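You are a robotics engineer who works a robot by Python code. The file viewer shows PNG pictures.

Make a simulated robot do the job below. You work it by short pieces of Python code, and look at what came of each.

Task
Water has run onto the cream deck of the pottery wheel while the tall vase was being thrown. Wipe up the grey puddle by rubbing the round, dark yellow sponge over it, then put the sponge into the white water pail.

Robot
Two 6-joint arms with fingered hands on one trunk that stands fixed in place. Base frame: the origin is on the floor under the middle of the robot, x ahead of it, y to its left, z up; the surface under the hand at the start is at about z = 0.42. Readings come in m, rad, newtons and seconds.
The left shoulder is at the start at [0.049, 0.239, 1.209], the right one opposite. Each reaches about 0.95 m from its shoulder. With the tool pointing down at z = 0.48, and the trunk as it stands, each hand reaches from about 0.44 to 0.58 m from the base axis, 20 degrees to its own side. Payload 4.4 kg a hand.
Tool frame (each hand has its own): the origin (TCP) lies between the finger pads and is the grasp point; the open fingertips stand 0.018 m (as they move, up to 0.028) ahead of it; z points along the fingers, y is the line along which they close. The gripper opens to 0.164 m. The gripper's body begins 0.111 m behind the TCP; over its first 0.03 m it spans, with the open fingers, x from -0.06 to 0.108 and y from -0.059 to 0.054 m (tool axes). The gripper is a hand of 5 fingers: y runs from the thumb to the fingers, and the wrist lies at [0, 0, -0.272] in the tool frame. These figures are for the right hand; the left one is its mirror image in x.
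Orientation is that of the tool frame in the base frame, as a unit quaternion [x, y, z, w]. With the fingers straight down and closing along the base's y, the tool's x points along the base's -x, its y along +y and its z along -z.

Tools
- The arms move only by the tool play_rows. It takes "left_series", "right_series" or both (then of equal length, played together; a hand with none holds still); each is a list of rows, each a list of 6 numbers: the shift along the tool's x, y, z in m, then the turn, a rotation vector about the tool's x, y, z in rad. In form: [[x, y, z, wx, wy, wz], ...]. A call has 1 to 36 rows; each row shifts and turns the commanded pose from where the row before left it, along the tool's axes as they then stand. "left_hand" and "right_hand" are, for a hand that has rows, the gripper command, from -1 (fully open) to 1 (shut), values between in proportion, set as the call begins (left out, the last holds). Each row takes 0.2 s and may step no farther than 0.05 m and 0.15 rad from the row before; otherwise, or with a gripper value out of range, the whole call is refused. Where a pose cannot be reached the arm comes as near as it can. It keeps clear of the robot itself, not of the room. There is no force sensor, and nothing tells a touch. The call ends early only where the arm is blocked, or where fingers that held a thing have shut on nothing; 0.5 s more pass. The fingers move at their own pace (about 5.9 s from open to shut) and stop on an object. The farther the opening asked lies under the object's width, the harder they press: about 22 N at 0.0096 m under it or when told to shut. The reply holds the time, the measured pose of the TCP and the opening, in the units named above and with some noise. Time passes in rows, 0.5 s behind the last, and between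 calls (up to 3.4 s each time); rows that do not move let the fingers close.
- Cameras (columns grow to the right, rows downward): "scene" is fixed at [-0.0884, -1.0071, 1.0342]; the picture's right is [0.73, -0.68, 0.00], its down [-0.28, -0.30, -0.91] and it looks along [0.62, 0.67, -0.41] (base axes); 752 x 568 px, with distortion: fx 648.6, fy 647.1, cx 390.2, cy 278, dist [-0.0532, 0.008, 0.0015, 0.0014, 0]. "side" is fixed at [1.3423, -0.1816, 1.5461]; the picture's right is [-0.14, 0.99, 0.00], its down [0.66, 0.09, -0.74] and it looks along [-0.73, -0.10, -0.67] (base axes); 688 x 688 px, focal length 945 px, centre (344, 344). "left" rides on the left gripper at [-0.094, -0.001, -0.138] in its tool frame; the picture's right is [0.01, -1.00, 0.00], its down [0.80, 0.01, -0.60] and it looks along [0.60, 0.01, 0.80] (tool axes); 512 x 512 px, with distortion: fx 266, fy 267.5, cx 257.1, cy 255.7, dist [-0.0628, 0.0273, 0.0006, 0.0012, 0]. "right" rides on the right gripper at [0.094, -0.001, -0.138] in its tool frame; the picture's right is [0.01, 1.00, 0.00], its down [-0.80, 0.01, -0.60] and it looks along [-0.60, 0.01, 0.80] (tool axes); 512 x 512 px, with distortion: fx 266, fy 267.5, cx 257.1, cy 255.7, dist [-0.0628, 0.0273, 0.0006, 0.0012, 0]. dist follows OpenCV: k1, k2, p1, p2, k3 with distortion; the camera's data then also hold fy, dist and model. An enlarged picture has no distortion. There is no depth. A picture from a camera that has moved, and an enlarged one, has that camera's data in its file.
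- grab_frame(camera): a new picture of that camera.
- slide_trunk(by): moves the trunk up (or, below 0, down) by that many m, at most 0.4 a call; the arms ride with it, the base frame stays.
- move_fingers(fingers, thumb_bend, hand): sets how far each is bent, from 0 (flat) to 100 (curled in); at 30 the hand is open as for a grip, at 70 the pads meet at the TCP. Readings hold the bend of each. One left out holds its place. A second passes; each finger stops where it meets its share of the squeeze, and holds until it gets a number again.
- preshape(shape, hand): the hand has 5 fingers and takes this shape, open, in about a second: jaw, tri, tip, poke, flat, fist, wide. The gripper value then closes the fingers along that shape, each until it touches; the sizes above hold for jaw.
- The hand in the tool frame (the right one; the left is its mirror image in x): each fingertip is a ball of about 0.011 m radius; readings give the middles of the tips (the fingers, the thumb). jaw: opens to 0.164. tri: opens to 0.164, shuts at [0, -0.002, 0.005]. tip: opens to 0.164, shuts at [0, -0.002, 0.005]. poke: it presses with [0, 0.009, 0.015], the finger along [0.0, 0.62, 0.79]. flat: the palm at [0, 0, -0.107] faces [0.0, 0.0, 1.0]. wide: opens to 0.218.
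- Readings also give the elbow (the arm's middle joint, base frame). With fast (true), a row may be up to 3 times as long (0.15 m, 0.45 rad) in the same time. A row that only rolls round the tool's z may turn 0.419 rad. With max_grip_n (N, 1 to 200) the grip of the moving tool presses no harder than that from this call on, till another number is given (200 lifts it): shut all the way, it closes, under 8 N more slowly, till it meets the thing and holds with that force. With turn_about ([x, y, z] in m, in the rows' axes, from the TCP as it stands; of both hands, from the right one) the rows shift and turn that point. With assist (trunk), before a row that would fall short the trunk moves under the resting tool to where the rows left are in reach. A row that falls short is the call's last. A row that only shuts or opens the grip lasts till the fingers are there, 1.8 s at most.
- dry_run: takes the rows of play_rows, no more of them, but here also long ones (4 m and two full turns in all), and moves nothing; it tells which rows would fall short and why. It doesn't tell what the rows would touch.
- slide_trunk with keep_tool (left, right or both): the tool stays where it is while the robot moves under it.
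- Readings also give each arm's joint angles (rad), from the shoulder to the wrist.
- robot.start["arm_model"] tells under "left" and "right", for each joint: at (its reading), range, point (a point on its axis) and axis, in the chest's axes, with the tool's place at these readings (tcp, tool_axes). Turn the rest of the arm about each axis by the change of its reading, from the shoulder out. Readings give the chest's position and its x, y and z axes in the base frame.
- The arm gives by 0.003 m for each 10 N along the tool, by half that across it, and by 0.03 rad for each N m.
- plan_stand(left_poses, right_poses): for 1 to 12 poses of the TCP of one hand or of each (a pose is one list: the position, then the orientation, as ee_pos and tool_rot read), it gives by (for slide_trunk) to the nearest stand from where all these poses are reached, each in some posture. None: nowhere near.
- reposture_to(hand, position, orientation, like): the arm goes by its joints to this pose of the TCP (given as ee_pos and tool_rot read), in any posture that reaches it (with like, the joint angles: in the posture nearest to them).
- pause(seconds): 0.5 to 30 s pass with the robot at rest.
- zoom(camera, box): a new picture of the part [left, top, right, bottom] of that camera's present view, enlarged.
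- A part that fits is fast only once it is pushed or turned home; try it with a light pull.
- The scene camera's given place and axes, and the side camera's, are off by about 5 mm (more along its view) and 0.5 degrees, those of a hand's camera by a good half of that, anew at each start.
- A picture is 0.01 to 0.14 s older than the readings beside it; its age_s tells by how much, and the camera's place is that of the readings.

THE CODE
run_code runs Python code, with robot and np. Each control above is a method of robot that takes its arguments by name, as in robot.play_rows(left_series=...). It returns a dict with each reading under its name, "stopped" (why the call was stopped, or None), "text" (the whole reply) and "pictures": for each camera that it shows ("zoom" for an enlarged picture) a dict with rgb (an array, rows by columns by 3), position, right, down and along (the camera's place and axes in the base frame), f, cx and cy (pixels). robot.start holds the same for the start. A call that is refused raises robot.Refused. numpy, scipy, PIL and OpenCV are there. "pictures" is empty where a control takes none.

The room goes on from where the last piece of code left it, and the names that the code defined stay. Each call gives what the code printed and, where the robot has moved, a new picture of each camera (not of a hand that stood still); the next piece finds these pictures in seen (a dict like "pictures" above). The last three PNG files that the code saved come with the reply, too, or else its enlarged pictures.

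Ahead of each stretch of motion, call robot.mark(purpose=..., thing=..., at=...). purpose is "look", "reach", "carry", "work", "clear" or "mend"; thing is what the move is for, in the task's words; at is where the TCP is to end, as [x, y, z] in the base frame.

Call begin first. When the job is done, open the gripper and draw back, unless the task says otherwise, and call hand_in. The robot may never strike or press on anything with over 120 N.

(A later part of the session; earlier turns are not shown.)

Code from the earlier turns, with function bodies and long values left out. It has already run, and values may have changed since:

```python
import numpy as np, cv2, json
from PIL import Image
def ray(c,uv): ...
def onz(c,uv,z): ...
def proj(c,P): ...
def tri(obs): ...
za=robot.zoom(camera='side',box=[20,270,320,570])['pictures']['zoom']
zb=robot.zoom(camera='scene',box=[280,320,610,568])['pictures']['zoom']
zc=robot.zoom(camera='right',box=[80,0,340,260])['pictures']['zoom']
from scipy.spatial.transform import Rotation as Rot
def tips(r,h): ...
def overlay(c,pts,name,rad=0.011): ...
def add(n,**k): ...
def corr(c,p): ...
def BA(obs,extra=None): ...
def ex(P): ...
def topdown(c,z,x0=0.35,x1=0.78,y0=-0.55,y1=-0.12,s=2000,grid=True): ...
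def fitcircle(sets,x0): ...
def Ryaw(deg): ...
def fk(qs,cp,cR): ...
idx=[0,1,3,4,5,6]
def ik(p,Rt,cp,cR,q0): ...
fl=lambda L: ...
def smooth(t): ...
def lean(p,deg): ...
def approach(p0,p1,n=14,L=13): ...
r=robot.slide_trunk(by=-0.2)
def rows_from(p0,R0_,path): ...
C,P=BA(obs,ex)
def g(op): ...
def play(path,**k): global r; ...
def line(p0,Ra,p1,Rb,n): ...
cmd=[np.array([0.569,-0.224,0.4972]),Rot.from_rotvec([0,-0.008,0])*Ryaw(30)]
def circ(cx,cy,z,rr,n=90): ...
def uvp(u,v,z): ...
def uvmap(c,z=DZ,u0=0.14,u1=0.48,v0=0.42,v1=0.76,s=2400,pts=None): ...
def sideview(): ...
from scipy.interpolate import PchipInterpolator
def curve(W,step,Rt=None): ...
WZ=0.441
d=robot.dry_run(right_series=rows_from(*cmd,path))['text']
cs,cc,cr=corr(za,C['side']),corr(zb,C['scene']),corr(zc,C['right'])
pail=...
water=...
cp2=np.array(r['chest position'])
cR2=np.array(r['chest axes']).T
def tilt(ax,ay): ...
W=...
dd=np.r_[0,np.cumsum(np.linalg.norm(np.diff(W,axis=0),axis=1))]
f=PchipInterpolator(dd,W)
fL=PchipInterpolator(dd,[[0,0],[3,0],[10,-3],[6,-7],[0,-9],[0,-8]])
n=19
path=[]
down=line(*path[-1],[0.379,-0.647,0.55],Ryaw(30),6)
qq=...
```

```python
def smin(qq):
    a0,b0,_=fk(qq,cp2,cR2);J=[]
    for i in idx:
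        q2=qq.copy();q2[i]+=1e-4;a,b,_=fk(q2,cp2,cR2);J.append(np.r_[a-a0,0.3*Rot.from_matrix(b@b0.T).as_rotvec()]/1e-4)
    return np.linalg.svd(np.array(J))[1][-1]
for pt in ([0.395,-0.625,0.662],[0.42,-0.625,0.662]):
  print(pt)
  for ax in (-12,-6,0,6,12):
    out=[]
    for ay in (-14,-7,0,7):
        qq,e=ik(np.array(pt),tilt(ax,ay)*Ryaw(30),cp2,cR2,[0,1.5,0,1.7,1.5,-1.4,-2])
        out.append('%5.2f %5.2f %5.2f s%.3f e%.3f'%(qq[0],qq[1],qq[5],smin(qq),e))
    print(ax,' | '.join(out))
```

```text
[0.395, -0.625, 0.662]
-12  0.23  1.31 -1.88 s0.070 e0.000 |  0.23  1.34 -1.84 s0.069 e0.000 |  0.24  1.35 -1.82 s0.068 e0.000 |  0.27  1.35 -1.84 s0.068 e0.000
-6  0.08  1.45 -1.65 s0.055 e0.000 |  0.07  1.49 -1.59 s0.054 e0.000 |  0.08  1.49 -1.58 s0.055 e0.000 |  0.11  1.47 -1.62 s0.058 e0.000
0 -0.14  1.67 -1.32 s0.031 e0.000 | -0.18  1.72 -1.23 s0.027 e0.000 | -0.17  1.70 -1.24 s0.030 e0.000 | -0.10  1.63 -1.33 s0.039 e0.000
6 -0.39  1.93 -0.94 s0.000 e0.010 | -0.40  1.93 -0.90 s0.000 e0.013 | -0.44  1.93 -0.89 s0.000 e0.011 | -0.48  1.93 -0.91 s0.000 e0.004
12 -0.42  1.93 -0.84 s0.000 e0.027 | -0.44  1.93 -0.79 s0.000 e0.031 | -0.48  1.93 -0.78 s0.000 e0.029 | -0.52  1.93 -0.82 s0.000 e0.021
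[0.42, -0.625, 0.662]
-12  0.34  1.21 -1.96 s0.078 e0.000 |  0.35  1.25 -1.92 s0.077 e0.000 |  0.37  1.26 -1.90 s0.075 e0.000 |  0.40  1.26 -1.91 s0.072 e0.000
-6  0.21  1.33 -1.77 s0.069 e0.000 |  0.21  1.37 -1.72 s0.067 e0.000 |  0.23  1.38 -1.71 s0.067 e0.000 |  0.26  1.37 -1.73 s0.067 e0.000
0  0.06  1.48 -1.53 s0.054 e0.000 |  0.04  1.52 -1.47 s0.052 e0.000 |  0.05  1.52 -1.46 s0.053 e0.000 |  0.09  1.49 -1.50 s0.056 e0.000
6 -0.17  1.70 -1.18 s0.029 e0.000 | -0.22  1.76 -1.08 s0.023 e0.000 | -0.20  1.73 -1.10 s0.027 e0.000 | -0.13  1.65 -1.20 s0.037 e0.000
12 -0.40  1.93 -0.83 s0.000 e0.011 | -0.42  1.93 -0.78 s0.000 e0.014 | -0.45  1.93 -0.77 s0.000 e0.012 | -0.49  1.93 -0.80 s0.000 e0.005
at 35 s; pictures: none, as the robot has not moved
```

```python
W=np.array([cmd[0],[0.533,-0.342,0.50],[0.497,-0.412,0.605],[0.449,-0.497,0.666],[0.405,-0.60,0.676],[0.382,-0.656,0.645]])
dd=np.r_[0,np.cumsum(np.linalg.norm(np.diff(W,axis=0),axis=1))]
f=PchipInterpolator(dd,W); fL=PchipInterpolator(dd,[[0,0],[3,0],[10,0],[3.5,0],[-4,0],[-5,0]])
n=19;path=[]
for k in range(1,n+1):
    s=smooth(k/n)*dd[-1];p=f(s);path.append((p,tilt(*fL(s))*Ryaw(30)))
down=line(*path[-1],[0.384,-0.657,0.55],tilt(-1,0)*Ryaw(30),6)
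qq=r['right_joint angles']
for p,Rt in path+down:
    qq,e=ik(p,Rt,cp2,cR2,qq)
    pts=p+Rt.apply([[0,-0.05,0.017],[0,0,0.022],[0.043,0.04,0.018],[-0.043,0.04,0.018],[0,-0.025,0.022],[0.055,0.08,-0.045],[-0.055,0.08,-0.045],[0,-0.08,-0.045]])
    print(p,qq.round(2),round(e,4),'rim',round(np.hypot(np.hypot(*(pts[:,:2]-pail[:2]).T)-0.108,pts[:,2]-pail[2]).min(),3))
d=robot.dry_run(right_series=rows_from(*cmd,path+down))['text'];print(d)
if d.startswith('every row'):
    robot.mark(purpose='carry',thing='sponge into the white water pail',at=[0.384,-0.657,0.55])
    play(path)
    Image.fromarray(uvmap(sideview())).save('a.png')
    Image.fromarray(robot.zoom(camera='left',box=[322,70,512,270])['pictures']['zoom']['rgb']).save('b.png')
    zh=robot.zoom(camera='scene',box=[340,200,640,500])['pictures']['zoom'];Image.fromarray(zh['rgb']).save('c.png')
```

```text
[ 0.5373 -0.331   0.445 ] [ 0.47  0.37  0.    1.45  0.37 -1.74 -2.  ] 0.0 rim 0.24
[ 0.5369 -0.3324  0.4565] [ 0.46  0.38  0.    1.49  0.38 -1.76 -1.99] 0.0 rim 0.233
[ 0.5357 -0.3354  0.474 ] [ 0.46  0.4   0.    1.55  0.41 -1.79 -1.97] 0.0 rim 0.222
[ 0.5335 -0.3408  0.4959] [ 0.45  0.44  0.    1.62  0.45 -1.83 -1.94] 0.0 rim 0.208
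[ 0.5295 -0.3498  0.5206] [ 0.43  0.5   0.    1.7   0.51 -1.85 -1.91] 0.0 rim 0.191
[ 0.5219 -0.365   0.5478] [ 0.4   0.59  0.    1.79  0.6  -1.85 -1.86] 0.0 rim 0.169
[ 0.5111 -0.3855  0.5756] [ 0.35  0.71  0.    1.87  0.73 -1.82 -1.79] 0.0 rim 0.145
[ 0.4987 -0.4088  0.6017] [ 0.31  0.87  0.    1.93  0.87 -1.77 -1.73] 0.0 rim 0.126
[ 0.4846 -0.4338  0.6267] [ 0.28  1.03  0.    1.95  1.03 -1.71 -1.69] 0.0 rim 0.107
[ 0.4679 -0.4621  0.6502] [ 0.24  1.19  0.    1.93  1.19 -1.66 -1.69] 0.0 rim 0.079
[ 0.4514 -0.4922  0.6649] [ 0.2   1.33  0.    1.88  1.32 -1.61 -1.73] 0.0 rim 0.056
[ 0.4365 -0.524   0.6703] [ 0.15  1.43  0.    1.82  1.42 -1.56 -1.81] 0.0 rim 0.041
[ 0.4228 -0.5567  0.674 ] [ 0.11  1.48  0.    1.74  1.48 -1.56 -1.9 ] 0.0 rim 0.042
[ 0.4107 -0.5863  0.6758] [ 0.08  1.52  0.    1.66  1.52 -1.55 -1.98] 0.0 rim 0.049
[ 0.4006 -0.6106  0.6745] [ 0.04  1.56  0.    1.6   1.56 -1.52 -2.05] 0.0 rim 0.045
[ 0.3927 -0.6298  0.6654] [ 0.02  1.55  0.    1.55  1.56 -1.51 -2.11] 0.0 rim 0.046
[ 0.3868 -0.644   0.6549] [ 0.01  1.53  0.    1.51  1.54 -1.5  -2.16] 0.0 rim 0.051
[ 0.3832 -0.6529  0.6476] [ 0.    1.52  0.    1.48  1.53 -1.5  -2.19] 0.0 rim 0.054
[ 0.382 -0.656  0.645] [ 0.    1.51  0.    1.47  1.52 -1.49 -2.2 ] 0.0 rim 0.052
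[ 0.3821 -0.6561  0.638 ] [ 0.    1.5   0.    1.47  1.51 -1.49 -2.2 ] 0.0 rim 0.05
[ 0.3825 -0.6563  0.6204] [ 0.    1.45  0.    1.46  1.47 -1.47 -2.2 ] 0.0 rim 0.049
[ 0.383  -0.6565  0.5975] [ 0.01  1.4   0.    1.45  1.41 -1.45 -2.21] 0.0 rim 0.034
[ 0.3835 -0.6567  0.5746] [ 0.01  1.34  0.    1.43  1.36 -1.42 -2.23] 0.0 rim 0.018
[ 0.3839 -0.6569  0.557 ] [ 0.01  1.3   0.    1.42  1.33 -1.4  -2.24] 0.0 rim 0.019
[ 0.384 -0.657  0.55 ] [ 0.01  1.29  0.    1.41  1.31 -1.39 -2.25] 0.0 rim 0.023
every row is in reach
right fingertips at the last pose, as now bent (base frame): [[0.33, -0.649, 0.545], [0.355, -0.634, 0.544], [0.379, -0.62, 0.544], [0.404, -0.606, 0.543], [0.403, -0.69, 0.546]]
t: 39.2
left_ee_pos: [0.6158, -0.0158, 0.6187]
left_tool_rot: [-0.002, 0.998, 0.001, -0.061]
left_opening: 0.1639
left_shape: jaw
left_bend: [30.0, 30.0]
left_fingertips: [[-0.0424, 0.0924, 0.0061], [-0.0134, 0.0933, 0.0063], [0.0147, 0.0928, 0.0064], [0.0421, 0.0934, 0.0062], [-0.0002, -0.097, 0.003]]
left_joint angles: [1.134, -0.161, 0.0, 1.023, 0.077, -2.03, 2.028]
left_elbow: [0.3574, 0.1208, 0.8097]
right_ee_pos: [0.3836, -0.6547, 0.6443]
right_tool_rot: [-0.26, 0.964, 0.012, -0.042]
right_opening: 0.0444
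right_shape: jaw
right_bend: [59.0, 59.0]
right_fingertips: [[0.0434, 0.0337, 0.0065], [0.0136, 0.0338, 0.0076], [-0.0142, 0.0341, 0.0072], [-0.0434, 0.0344, 0.007], [0.0, -0.0386, 0.0038]]
right_joint angles: [-0.065, 1.583, 0.0, 1.517, 1.59, -1.429, -2.171]
right_elbow: [0.0861, -0.5979, 0.9939]
right joints allow a turn about the tool's z of: [5.061, -0.698]
trunk travel left (down, up): [-0.25, 0.492]
chest position: [0.0498, -0.0032, 0.9984]
chest axes: [[0.9859, 0.0008, -0.1675], [0.0, 1.0, 0.0046], [0.1675, -0.0046, 0.9859]]
stopped None err [ 0.0016  0.0013 -0.0007] [0.0016 0.0002 0.0032]
[[ 0.3288 -0.6474  0.6426]
 [ 0.3543 -0.6323  0.6393]
 [ 0.3781 -0.6181  0.6376]
 [ 0.4031 -0.6031  0.6356]
 [ 0.4026 -0.6881  0.6388]]
at 39 s; pictures: scene, right, side, a.png, b.png, c.png
```

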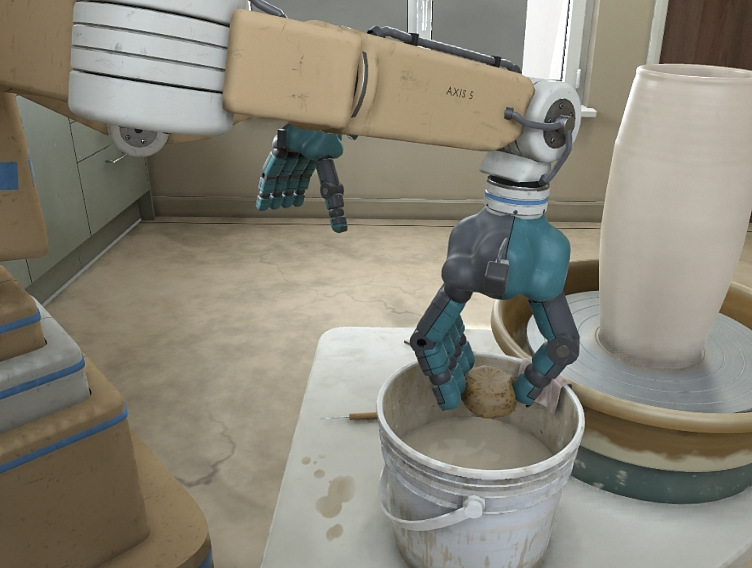

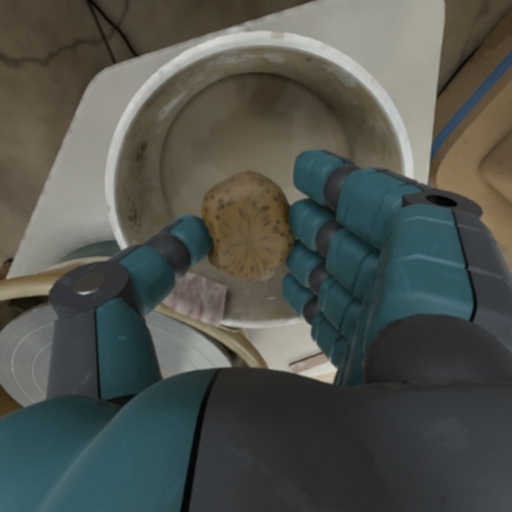

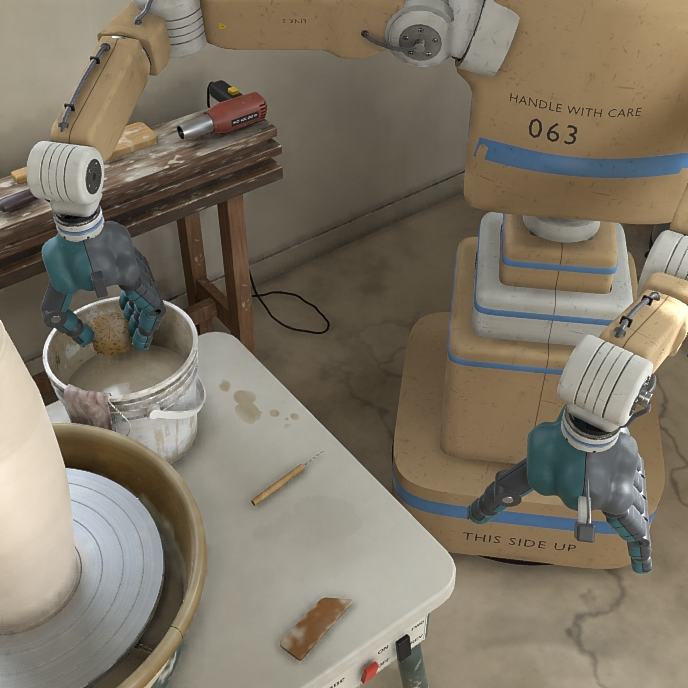

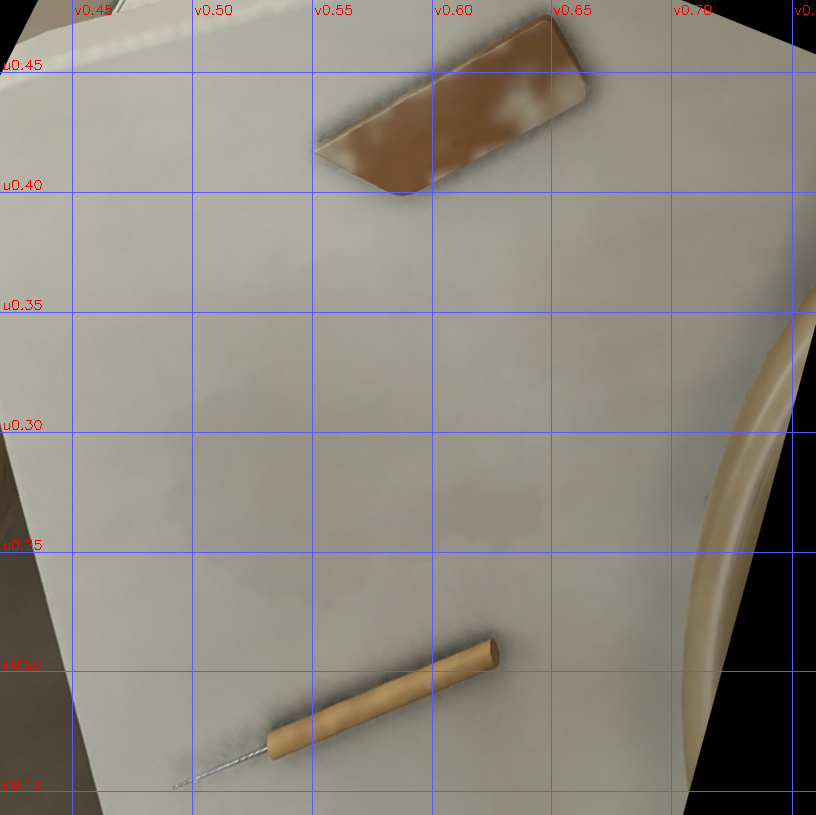

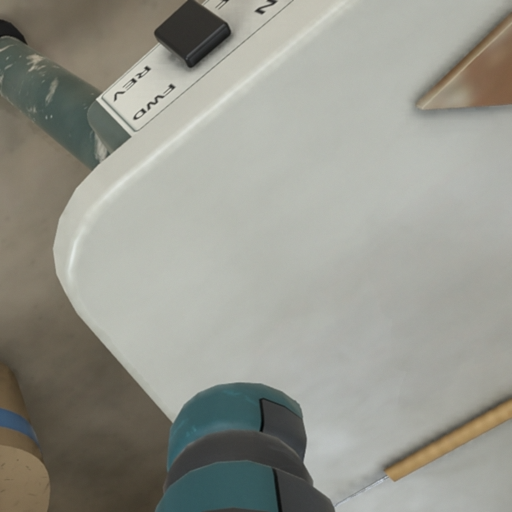

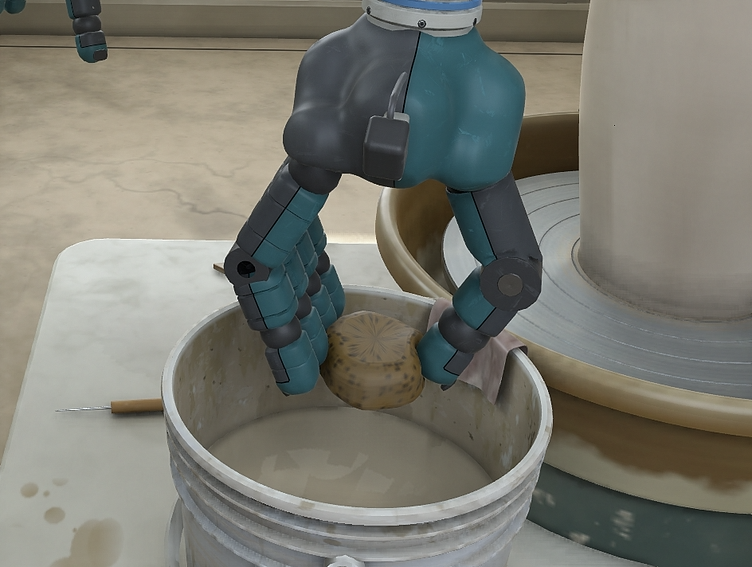

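```python
zr6=robot.zoom(camera='right',box=[80,0,440,360])['pictures']['zoom']
c6=corr(zr6,C['right'])
overlay(c6,np.vstack([circ(pail[0],pail[1],pail[2],0.112,60),circ(pail[0],pail[1],pail[2],0.104,60)]),'a.png',0.0004)
Rt=Rot.from_quat(r['right_tool_rot']);p=np.array(r['right_ee_pos'])
kn=p+Rt.apply([[0.056,0.083,-0.055],[-0.056,0.083,-0.055],[0.015,-0.088,-0.045],[-0.015,-0.088,-0.045]])
overlay(corr(zh,C['scene']),np.vstack([circ(pail[0],pail[1],pail[2],0.104,60),kn]),'b.png',0.001)
zs6=robot.zoom(camera='side',box=[10,220,230,440])['pictures']['zoom']
overlay(corr(zs6,C['side']),np.vstack([circ(pail[0],pail[1],pail[2],0.104,60),kn]),'c.png',0.001)
```

```text
at 39 s; pictures: a.png, b.png, c.png
```

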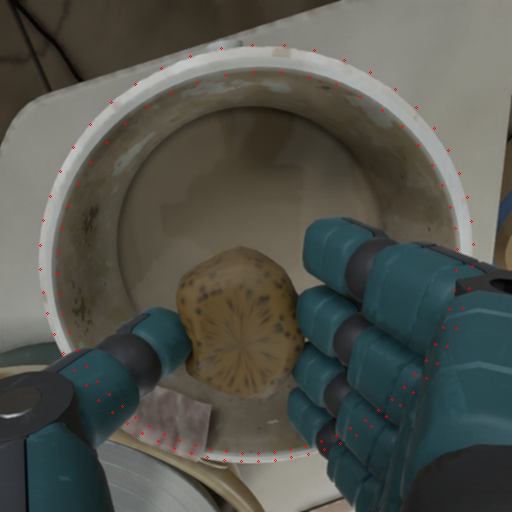

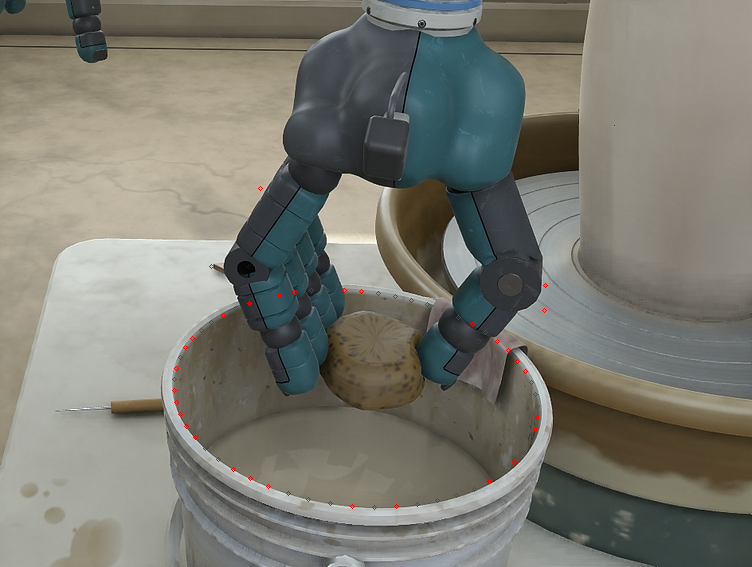

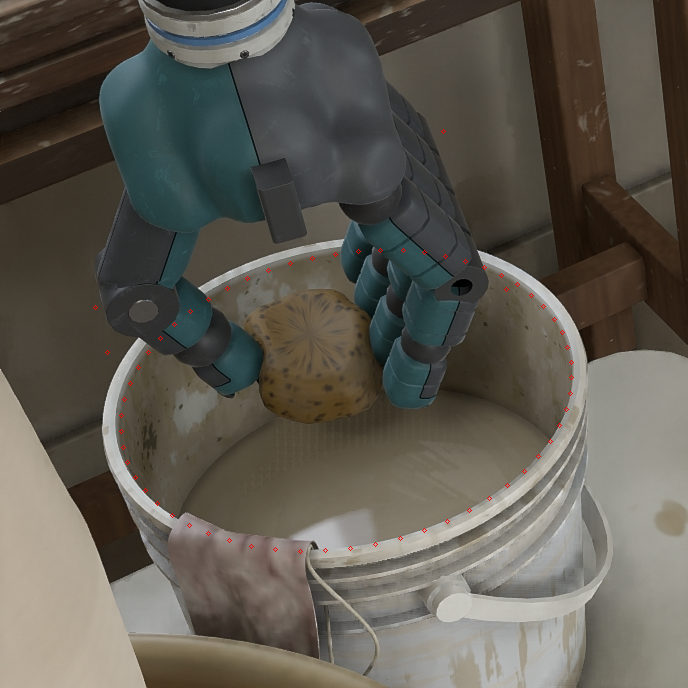

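```python
down=line(*cmd,[0.380,-0.652,0.561],tilt(-1,0)*Ryaw(30),7)
robot.mark(purpose='carry',thing='sponge into the white water pail',at=[0.380,-0.652,0.561])
play(down)
if r['stopped'] is None and np.linalg.norm(np.array(r['right_ee_pos'])-cmd[0])<0.005:
    robot.mark(purpose='clear',thing='sponge in the white water pail',at=[0.380,-0.652,0.561])
    play([tuple(cmd)],right_hand=g(0.08))
```

```text
t: 41.0
left_ee_pos: [0.6157, -0.0159, 0.6187]
left_tool_rot: [-0.002, 0.998, 0.001, -0.061]
left_opening: 0.1639
left_shape: jaw
left_bend: [30.0, 30.0]
left_fingertips: [[-0.0424, 0.0924, 0.0061], [-0.0134, 0.0933, 0.0063], [0.0147, 0.0928, 0.0064], [0.0421, 0.0934, 0.0062], [-0.0002, -0.097, 0.003]]
left_joint angles: [1.134, -0.161, 0.0, 1.021, 0.077, -2.03, 2.028]
left_elbow: [0.3541, 0.1163, 0.8085]
right_ee_pos: [0.3801, -0.653, 0.5608]
right_tool_rot: [-0.259, 0.966, 0.003, -0.008]
right_opening: 0.0444
right_shape: jaw
right_bend: [59.0, 59.0]
right_fingertips: [[0.0434, 0.0337, 0.0065], [0.0136, 0.0338, 0.0076], [-0.0142, 0.0341, 0.0072], [-0.0434, 0.0344, 0.007], [0.0, -0.0386, 0.0038]]
right_joint angles: [-0.065, 1.37, 0.0, 1.496, 1.388, -1.347, -2.187]
right_elbow: [0.067, -0.5854, 0.92]
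right joints allow a turn about the tool's z of: [5.061, -0.698]
trunk travel left (down, up): [-0.25, 0.492]
chest position: [0.0497, -0.0032, 0.9984]
chest axes: [[0.9859, 0.0008, -0.1674], [0.0, 1.0, 0.0046], [0.1674, -0.0046, 0.9859]]
stopped None err [ 0.0001 -0.001  -0.0002] [ 0.0017 -0.0004  0.0003]
[[ 0.3256 -0.6455  0.5552]
 [ 0.3513 -0.6305  0.5537]
 [ 0.3752 -0.6164  0.5537]
 [ 0.4003 -0.6015  0.5535]
 [ 0.3993 -0.6864  0.5566]]
t: 42.7
left_ee_pos: [0.6158, -0.0159, 0.6187]
left_tool_rot: [-0.002, 0.998, 0.001, -0.061]
left_opening: 0.1639
left_shape: jaw
left_bend: [30.0, 30.0]
left_fingertips: [[-0.0424, 0.0924, 0.0061], [-0.0134, 0.0933, 0.0063], [0.0147, 0.0928, 0.0064], [0.0421, 0.0934, 0.0062], [-0.0002, -0.097, 0.003]]
left_joint angles: [1.134, -0.161, 0.0, 1.021, 0.077, -2.03, 2.028]
left_elbow: [0.3541, 0.1163, 0.8085]
right_ee_pos: [0.3812, -0.6525, 0.5622]
right_tool_rot: [-0.259, 0.966, 0.002, -0.009]
right_opening: 0.0801
right_shape: jaw
right_bend: [50.0, 50.0]
right_fingertips: [[0.0432, 0.0511, 0.0068], [0.0148, 0.0503, 0.0068], [-0.0143, 0.0509, 0.0075], [-0.0431, 0.0506, 0.0068], [0.0005, -0.0544, 0.0044]]
right_joint angles: [-0.066, 1.375, 0.0, 1.499, 1.391, -1.346, -2.185]
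right_elbow: [0.0695, -0.5888, 0.9227]
right joints allow a turn about the tool's z of: [5.061, -0.698]
trunk travel left (down, up): [-0.25, 0.492]
chest position: [0.0497, -0.0032, 0.9984]
chest axes: [[0.9859, 0.0008, -0.1674], [0.0, 1.0, 0.0046], [0.1674, -0.0045, 0.9859]]
stopped None err [ 0.0012 -0.0005  0.0012] [-0.0008  0.001   0.0003]
[[ 0.3181 -0.6299  0.5565]
 [ 0.3431 -0.6164  0.5561]
 [ 0.368  -0.6013  0.5549]
 [ 0.3931 -0.5871  0.5551]
 [ 0.4079 -0.6999  0.5573]]
at 43 s; pictures: scene, right, side
```

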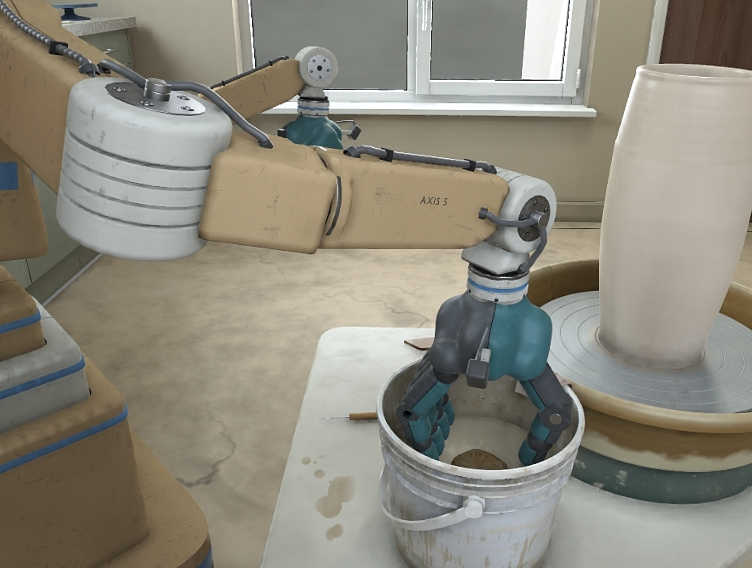

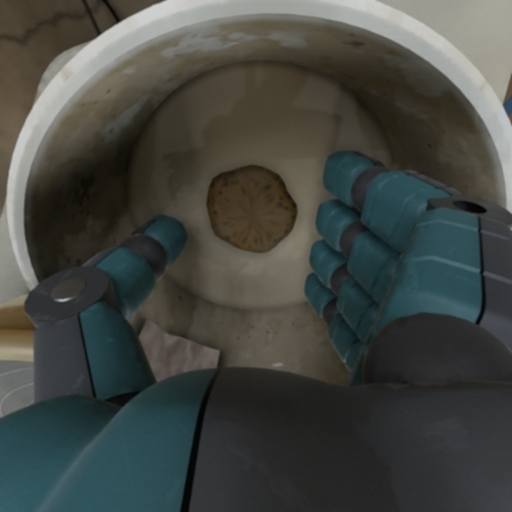

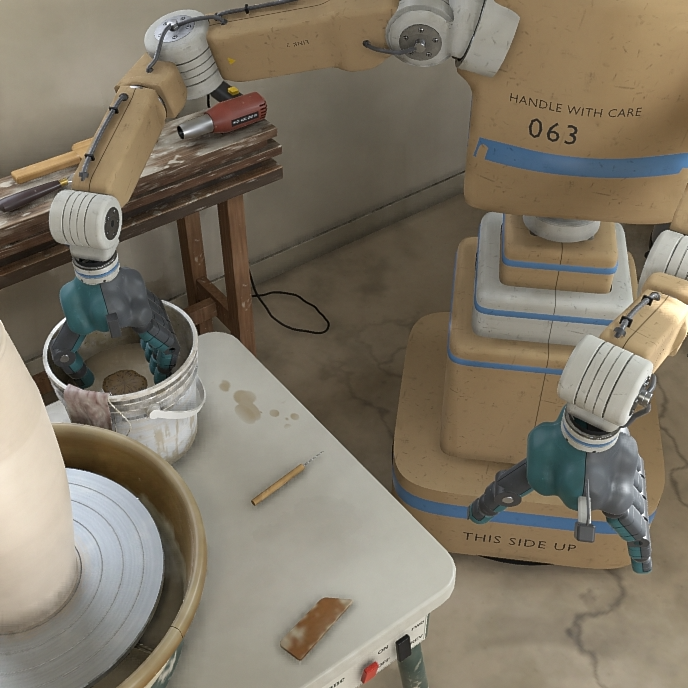

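```python
pts=[([0.380,-0.652,0.574],-1.2),([0.380,-0.652,0.600],-2),([0.380,-0.651,0.630],-3.5),([0.383,-0.647,0.658],-5),([0.389,-0.638,0.682],-6),([0.397,-0.624,0.701],-6.5),([0.405,-0.607,0.716],-7),([0.412,-0.590,0.727],-7),([0.418,-0.575,0.735],-7),([0.422,-0.563,0.740],-7),([0.425,-0.555,0.743],-7),([0.426,-0.552,0.744],-7)]
path=[(np.array(p),tilt(a,0)*Ryaw(30)) for p,a in pts]
d=robot.dry_run(right_series=rows_from(*cmd,path))['text'];print(d)
if d.startswith('every row'):
    robot.mark(purpose='clear',thing='white water pail',at=[0.426,-0.552,0.744])
    play(path,right_hand=-1.0)
    Image.fromarray(robot.zoom(camera='side',box=[20,238,470,688])['pictures']['zoom']['rgb']).save('a.png')
    Image.fromarray(uvmap(sideview())).save('b.png')
    Image.fromarray(robot.zoom(camera='scene',box=[280,320,610,568])['pictures']['zoom']['rgb']).save('c.png')
```

```text
every row is in reach
right fingertips at the last pose, as now bent (base frame): [[0.363, -0.529, 0.745], [0.388, -0.515, 0.742], [0.412, -0.501, 0.739], [0.437, -0.486, 0.736], [0.453, -0.599, 0.737]]
t: 46.0
left_ee_pos: [0.6158, -0.016, 0.6187]
left_tool_rot: [-0.002, 0.998, 0.001, -0.061]
left_opening: 0.1639
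left_shape: jaw
left_bend: [30.0, 30.0]
left_fingertips: [[-0.0424, 0.0924, 0.0061], [-0.0134, 0.0933, 0.0063], [0.0147, 0.0928, 0.0064], [0.0421, 0.0934, 0.0062], [-0.0002, -0.097, 0.003]]
left_joint angles: [1.134, -0.162, 0.0, 1.023, 0.075, -2.03, 2.028]
left_elbow: [0.3557, 0.118, 0.8074]
right_ee_pos: [0.4271, -0.5519, 0.7411]
right_tool_rot: [-0.259, 0.964, 0.016, -0.06]
right_opening: 0.1632
right_shape: jaw
right_bend: [30.0, 29.0]
right_fingertips: [[0.0424, 0.0936, 0.006], [0.0134, 0.0933, 0.0054], [-0.0142, 0.0926, 0.0061], [-0.0434, 0.0932, 0.0057], [0.0002, -0.0974, 0.0024]]
right_joint angles: [0.291, 1.518, 0.0, 1.712, 1.555, -1.812, -1.861]
right_elbow: [0.1295, -0.5901, 0.9781]
right joints allow a turn about the tool's z of: [4.887, -1.047]
trunk travel left (down, up): [-0.25, 0.492]
chest position: [0.0502, -0.0028, 0.9984]
chest axes: [[0.9858, 0.0007, -0.1679], [0.0, 1.0, 0.0042], [0.1679, -0.0041, 0.9858]]
stopped None err [ 0.0011  0.0001 -0.0029] [-0.0001  0.0021  0.0014]
[[ 0.3434 -0.4922  0.7455]
 [ 0.3685 -0.4779  0.743 ]
 [ 0.3925 -0.4647  0.7393]
 [ 0.4173 -0.4495  0.7366]
 [ 0.4751 -0.6363  0.7327]]
at 46 s; pictures: scene, right, side, a.png, b.png, c.png
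```

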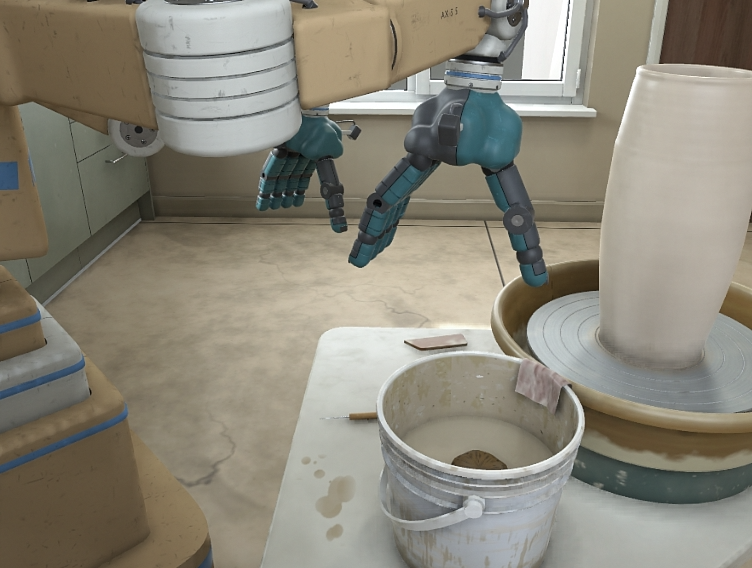

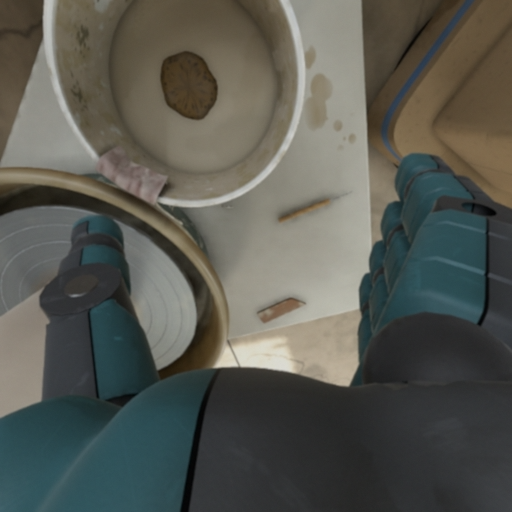

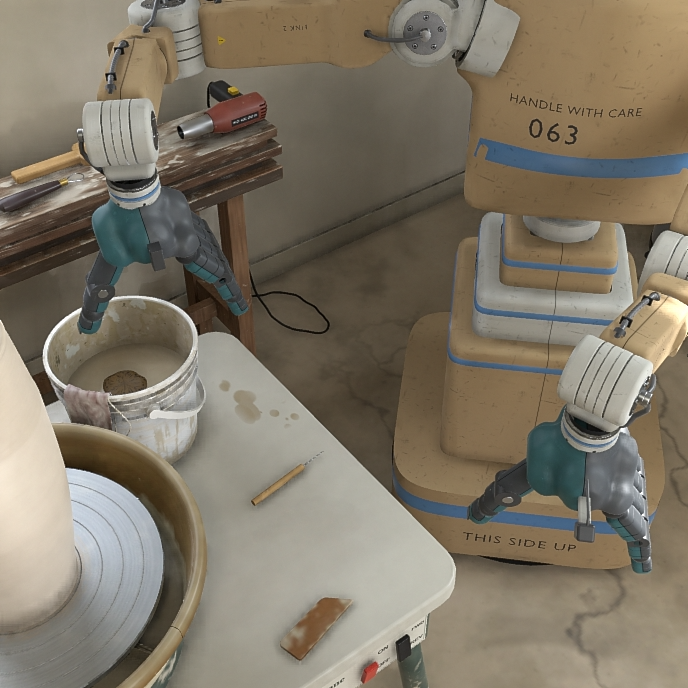

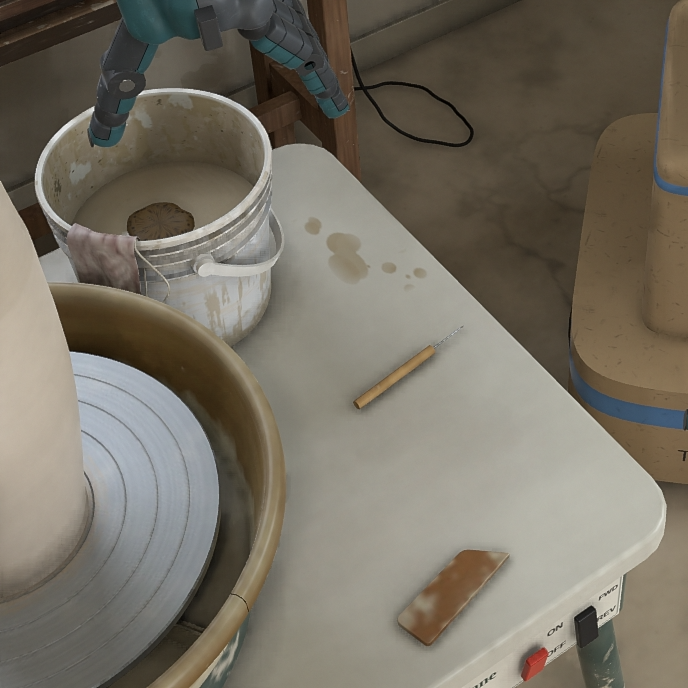

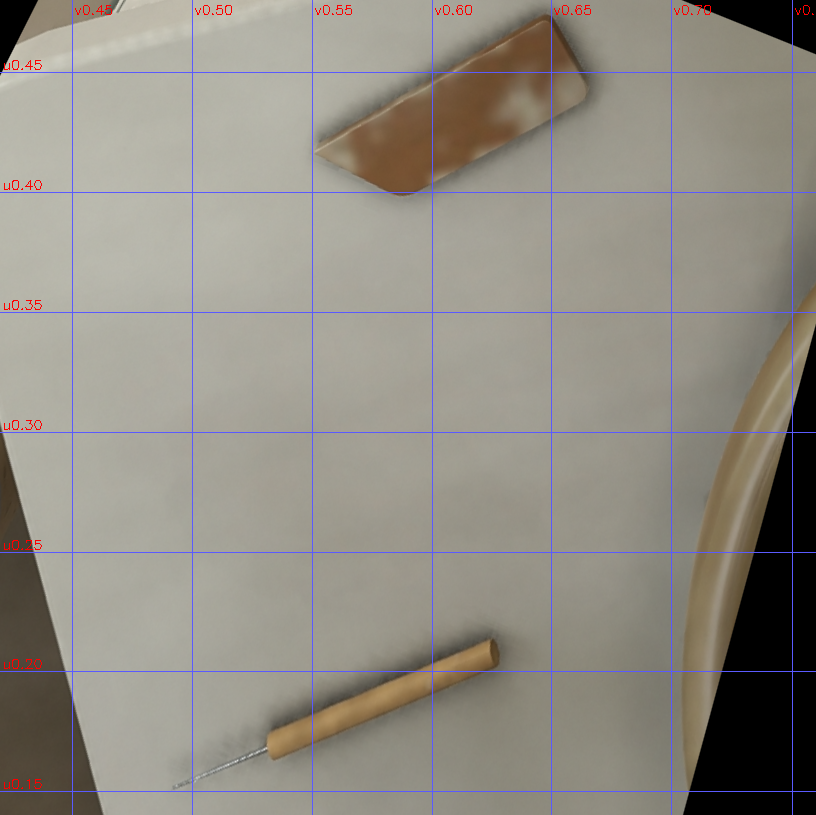

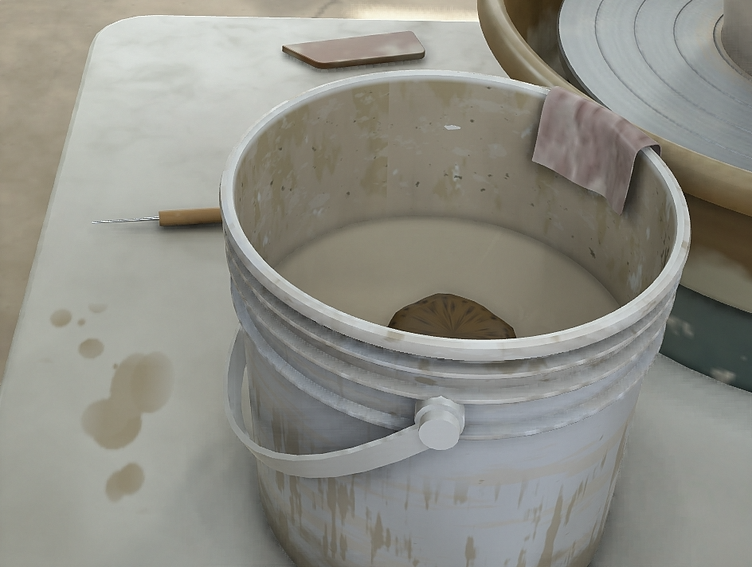

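Request:
hand_in()

```text
Handed in.
```

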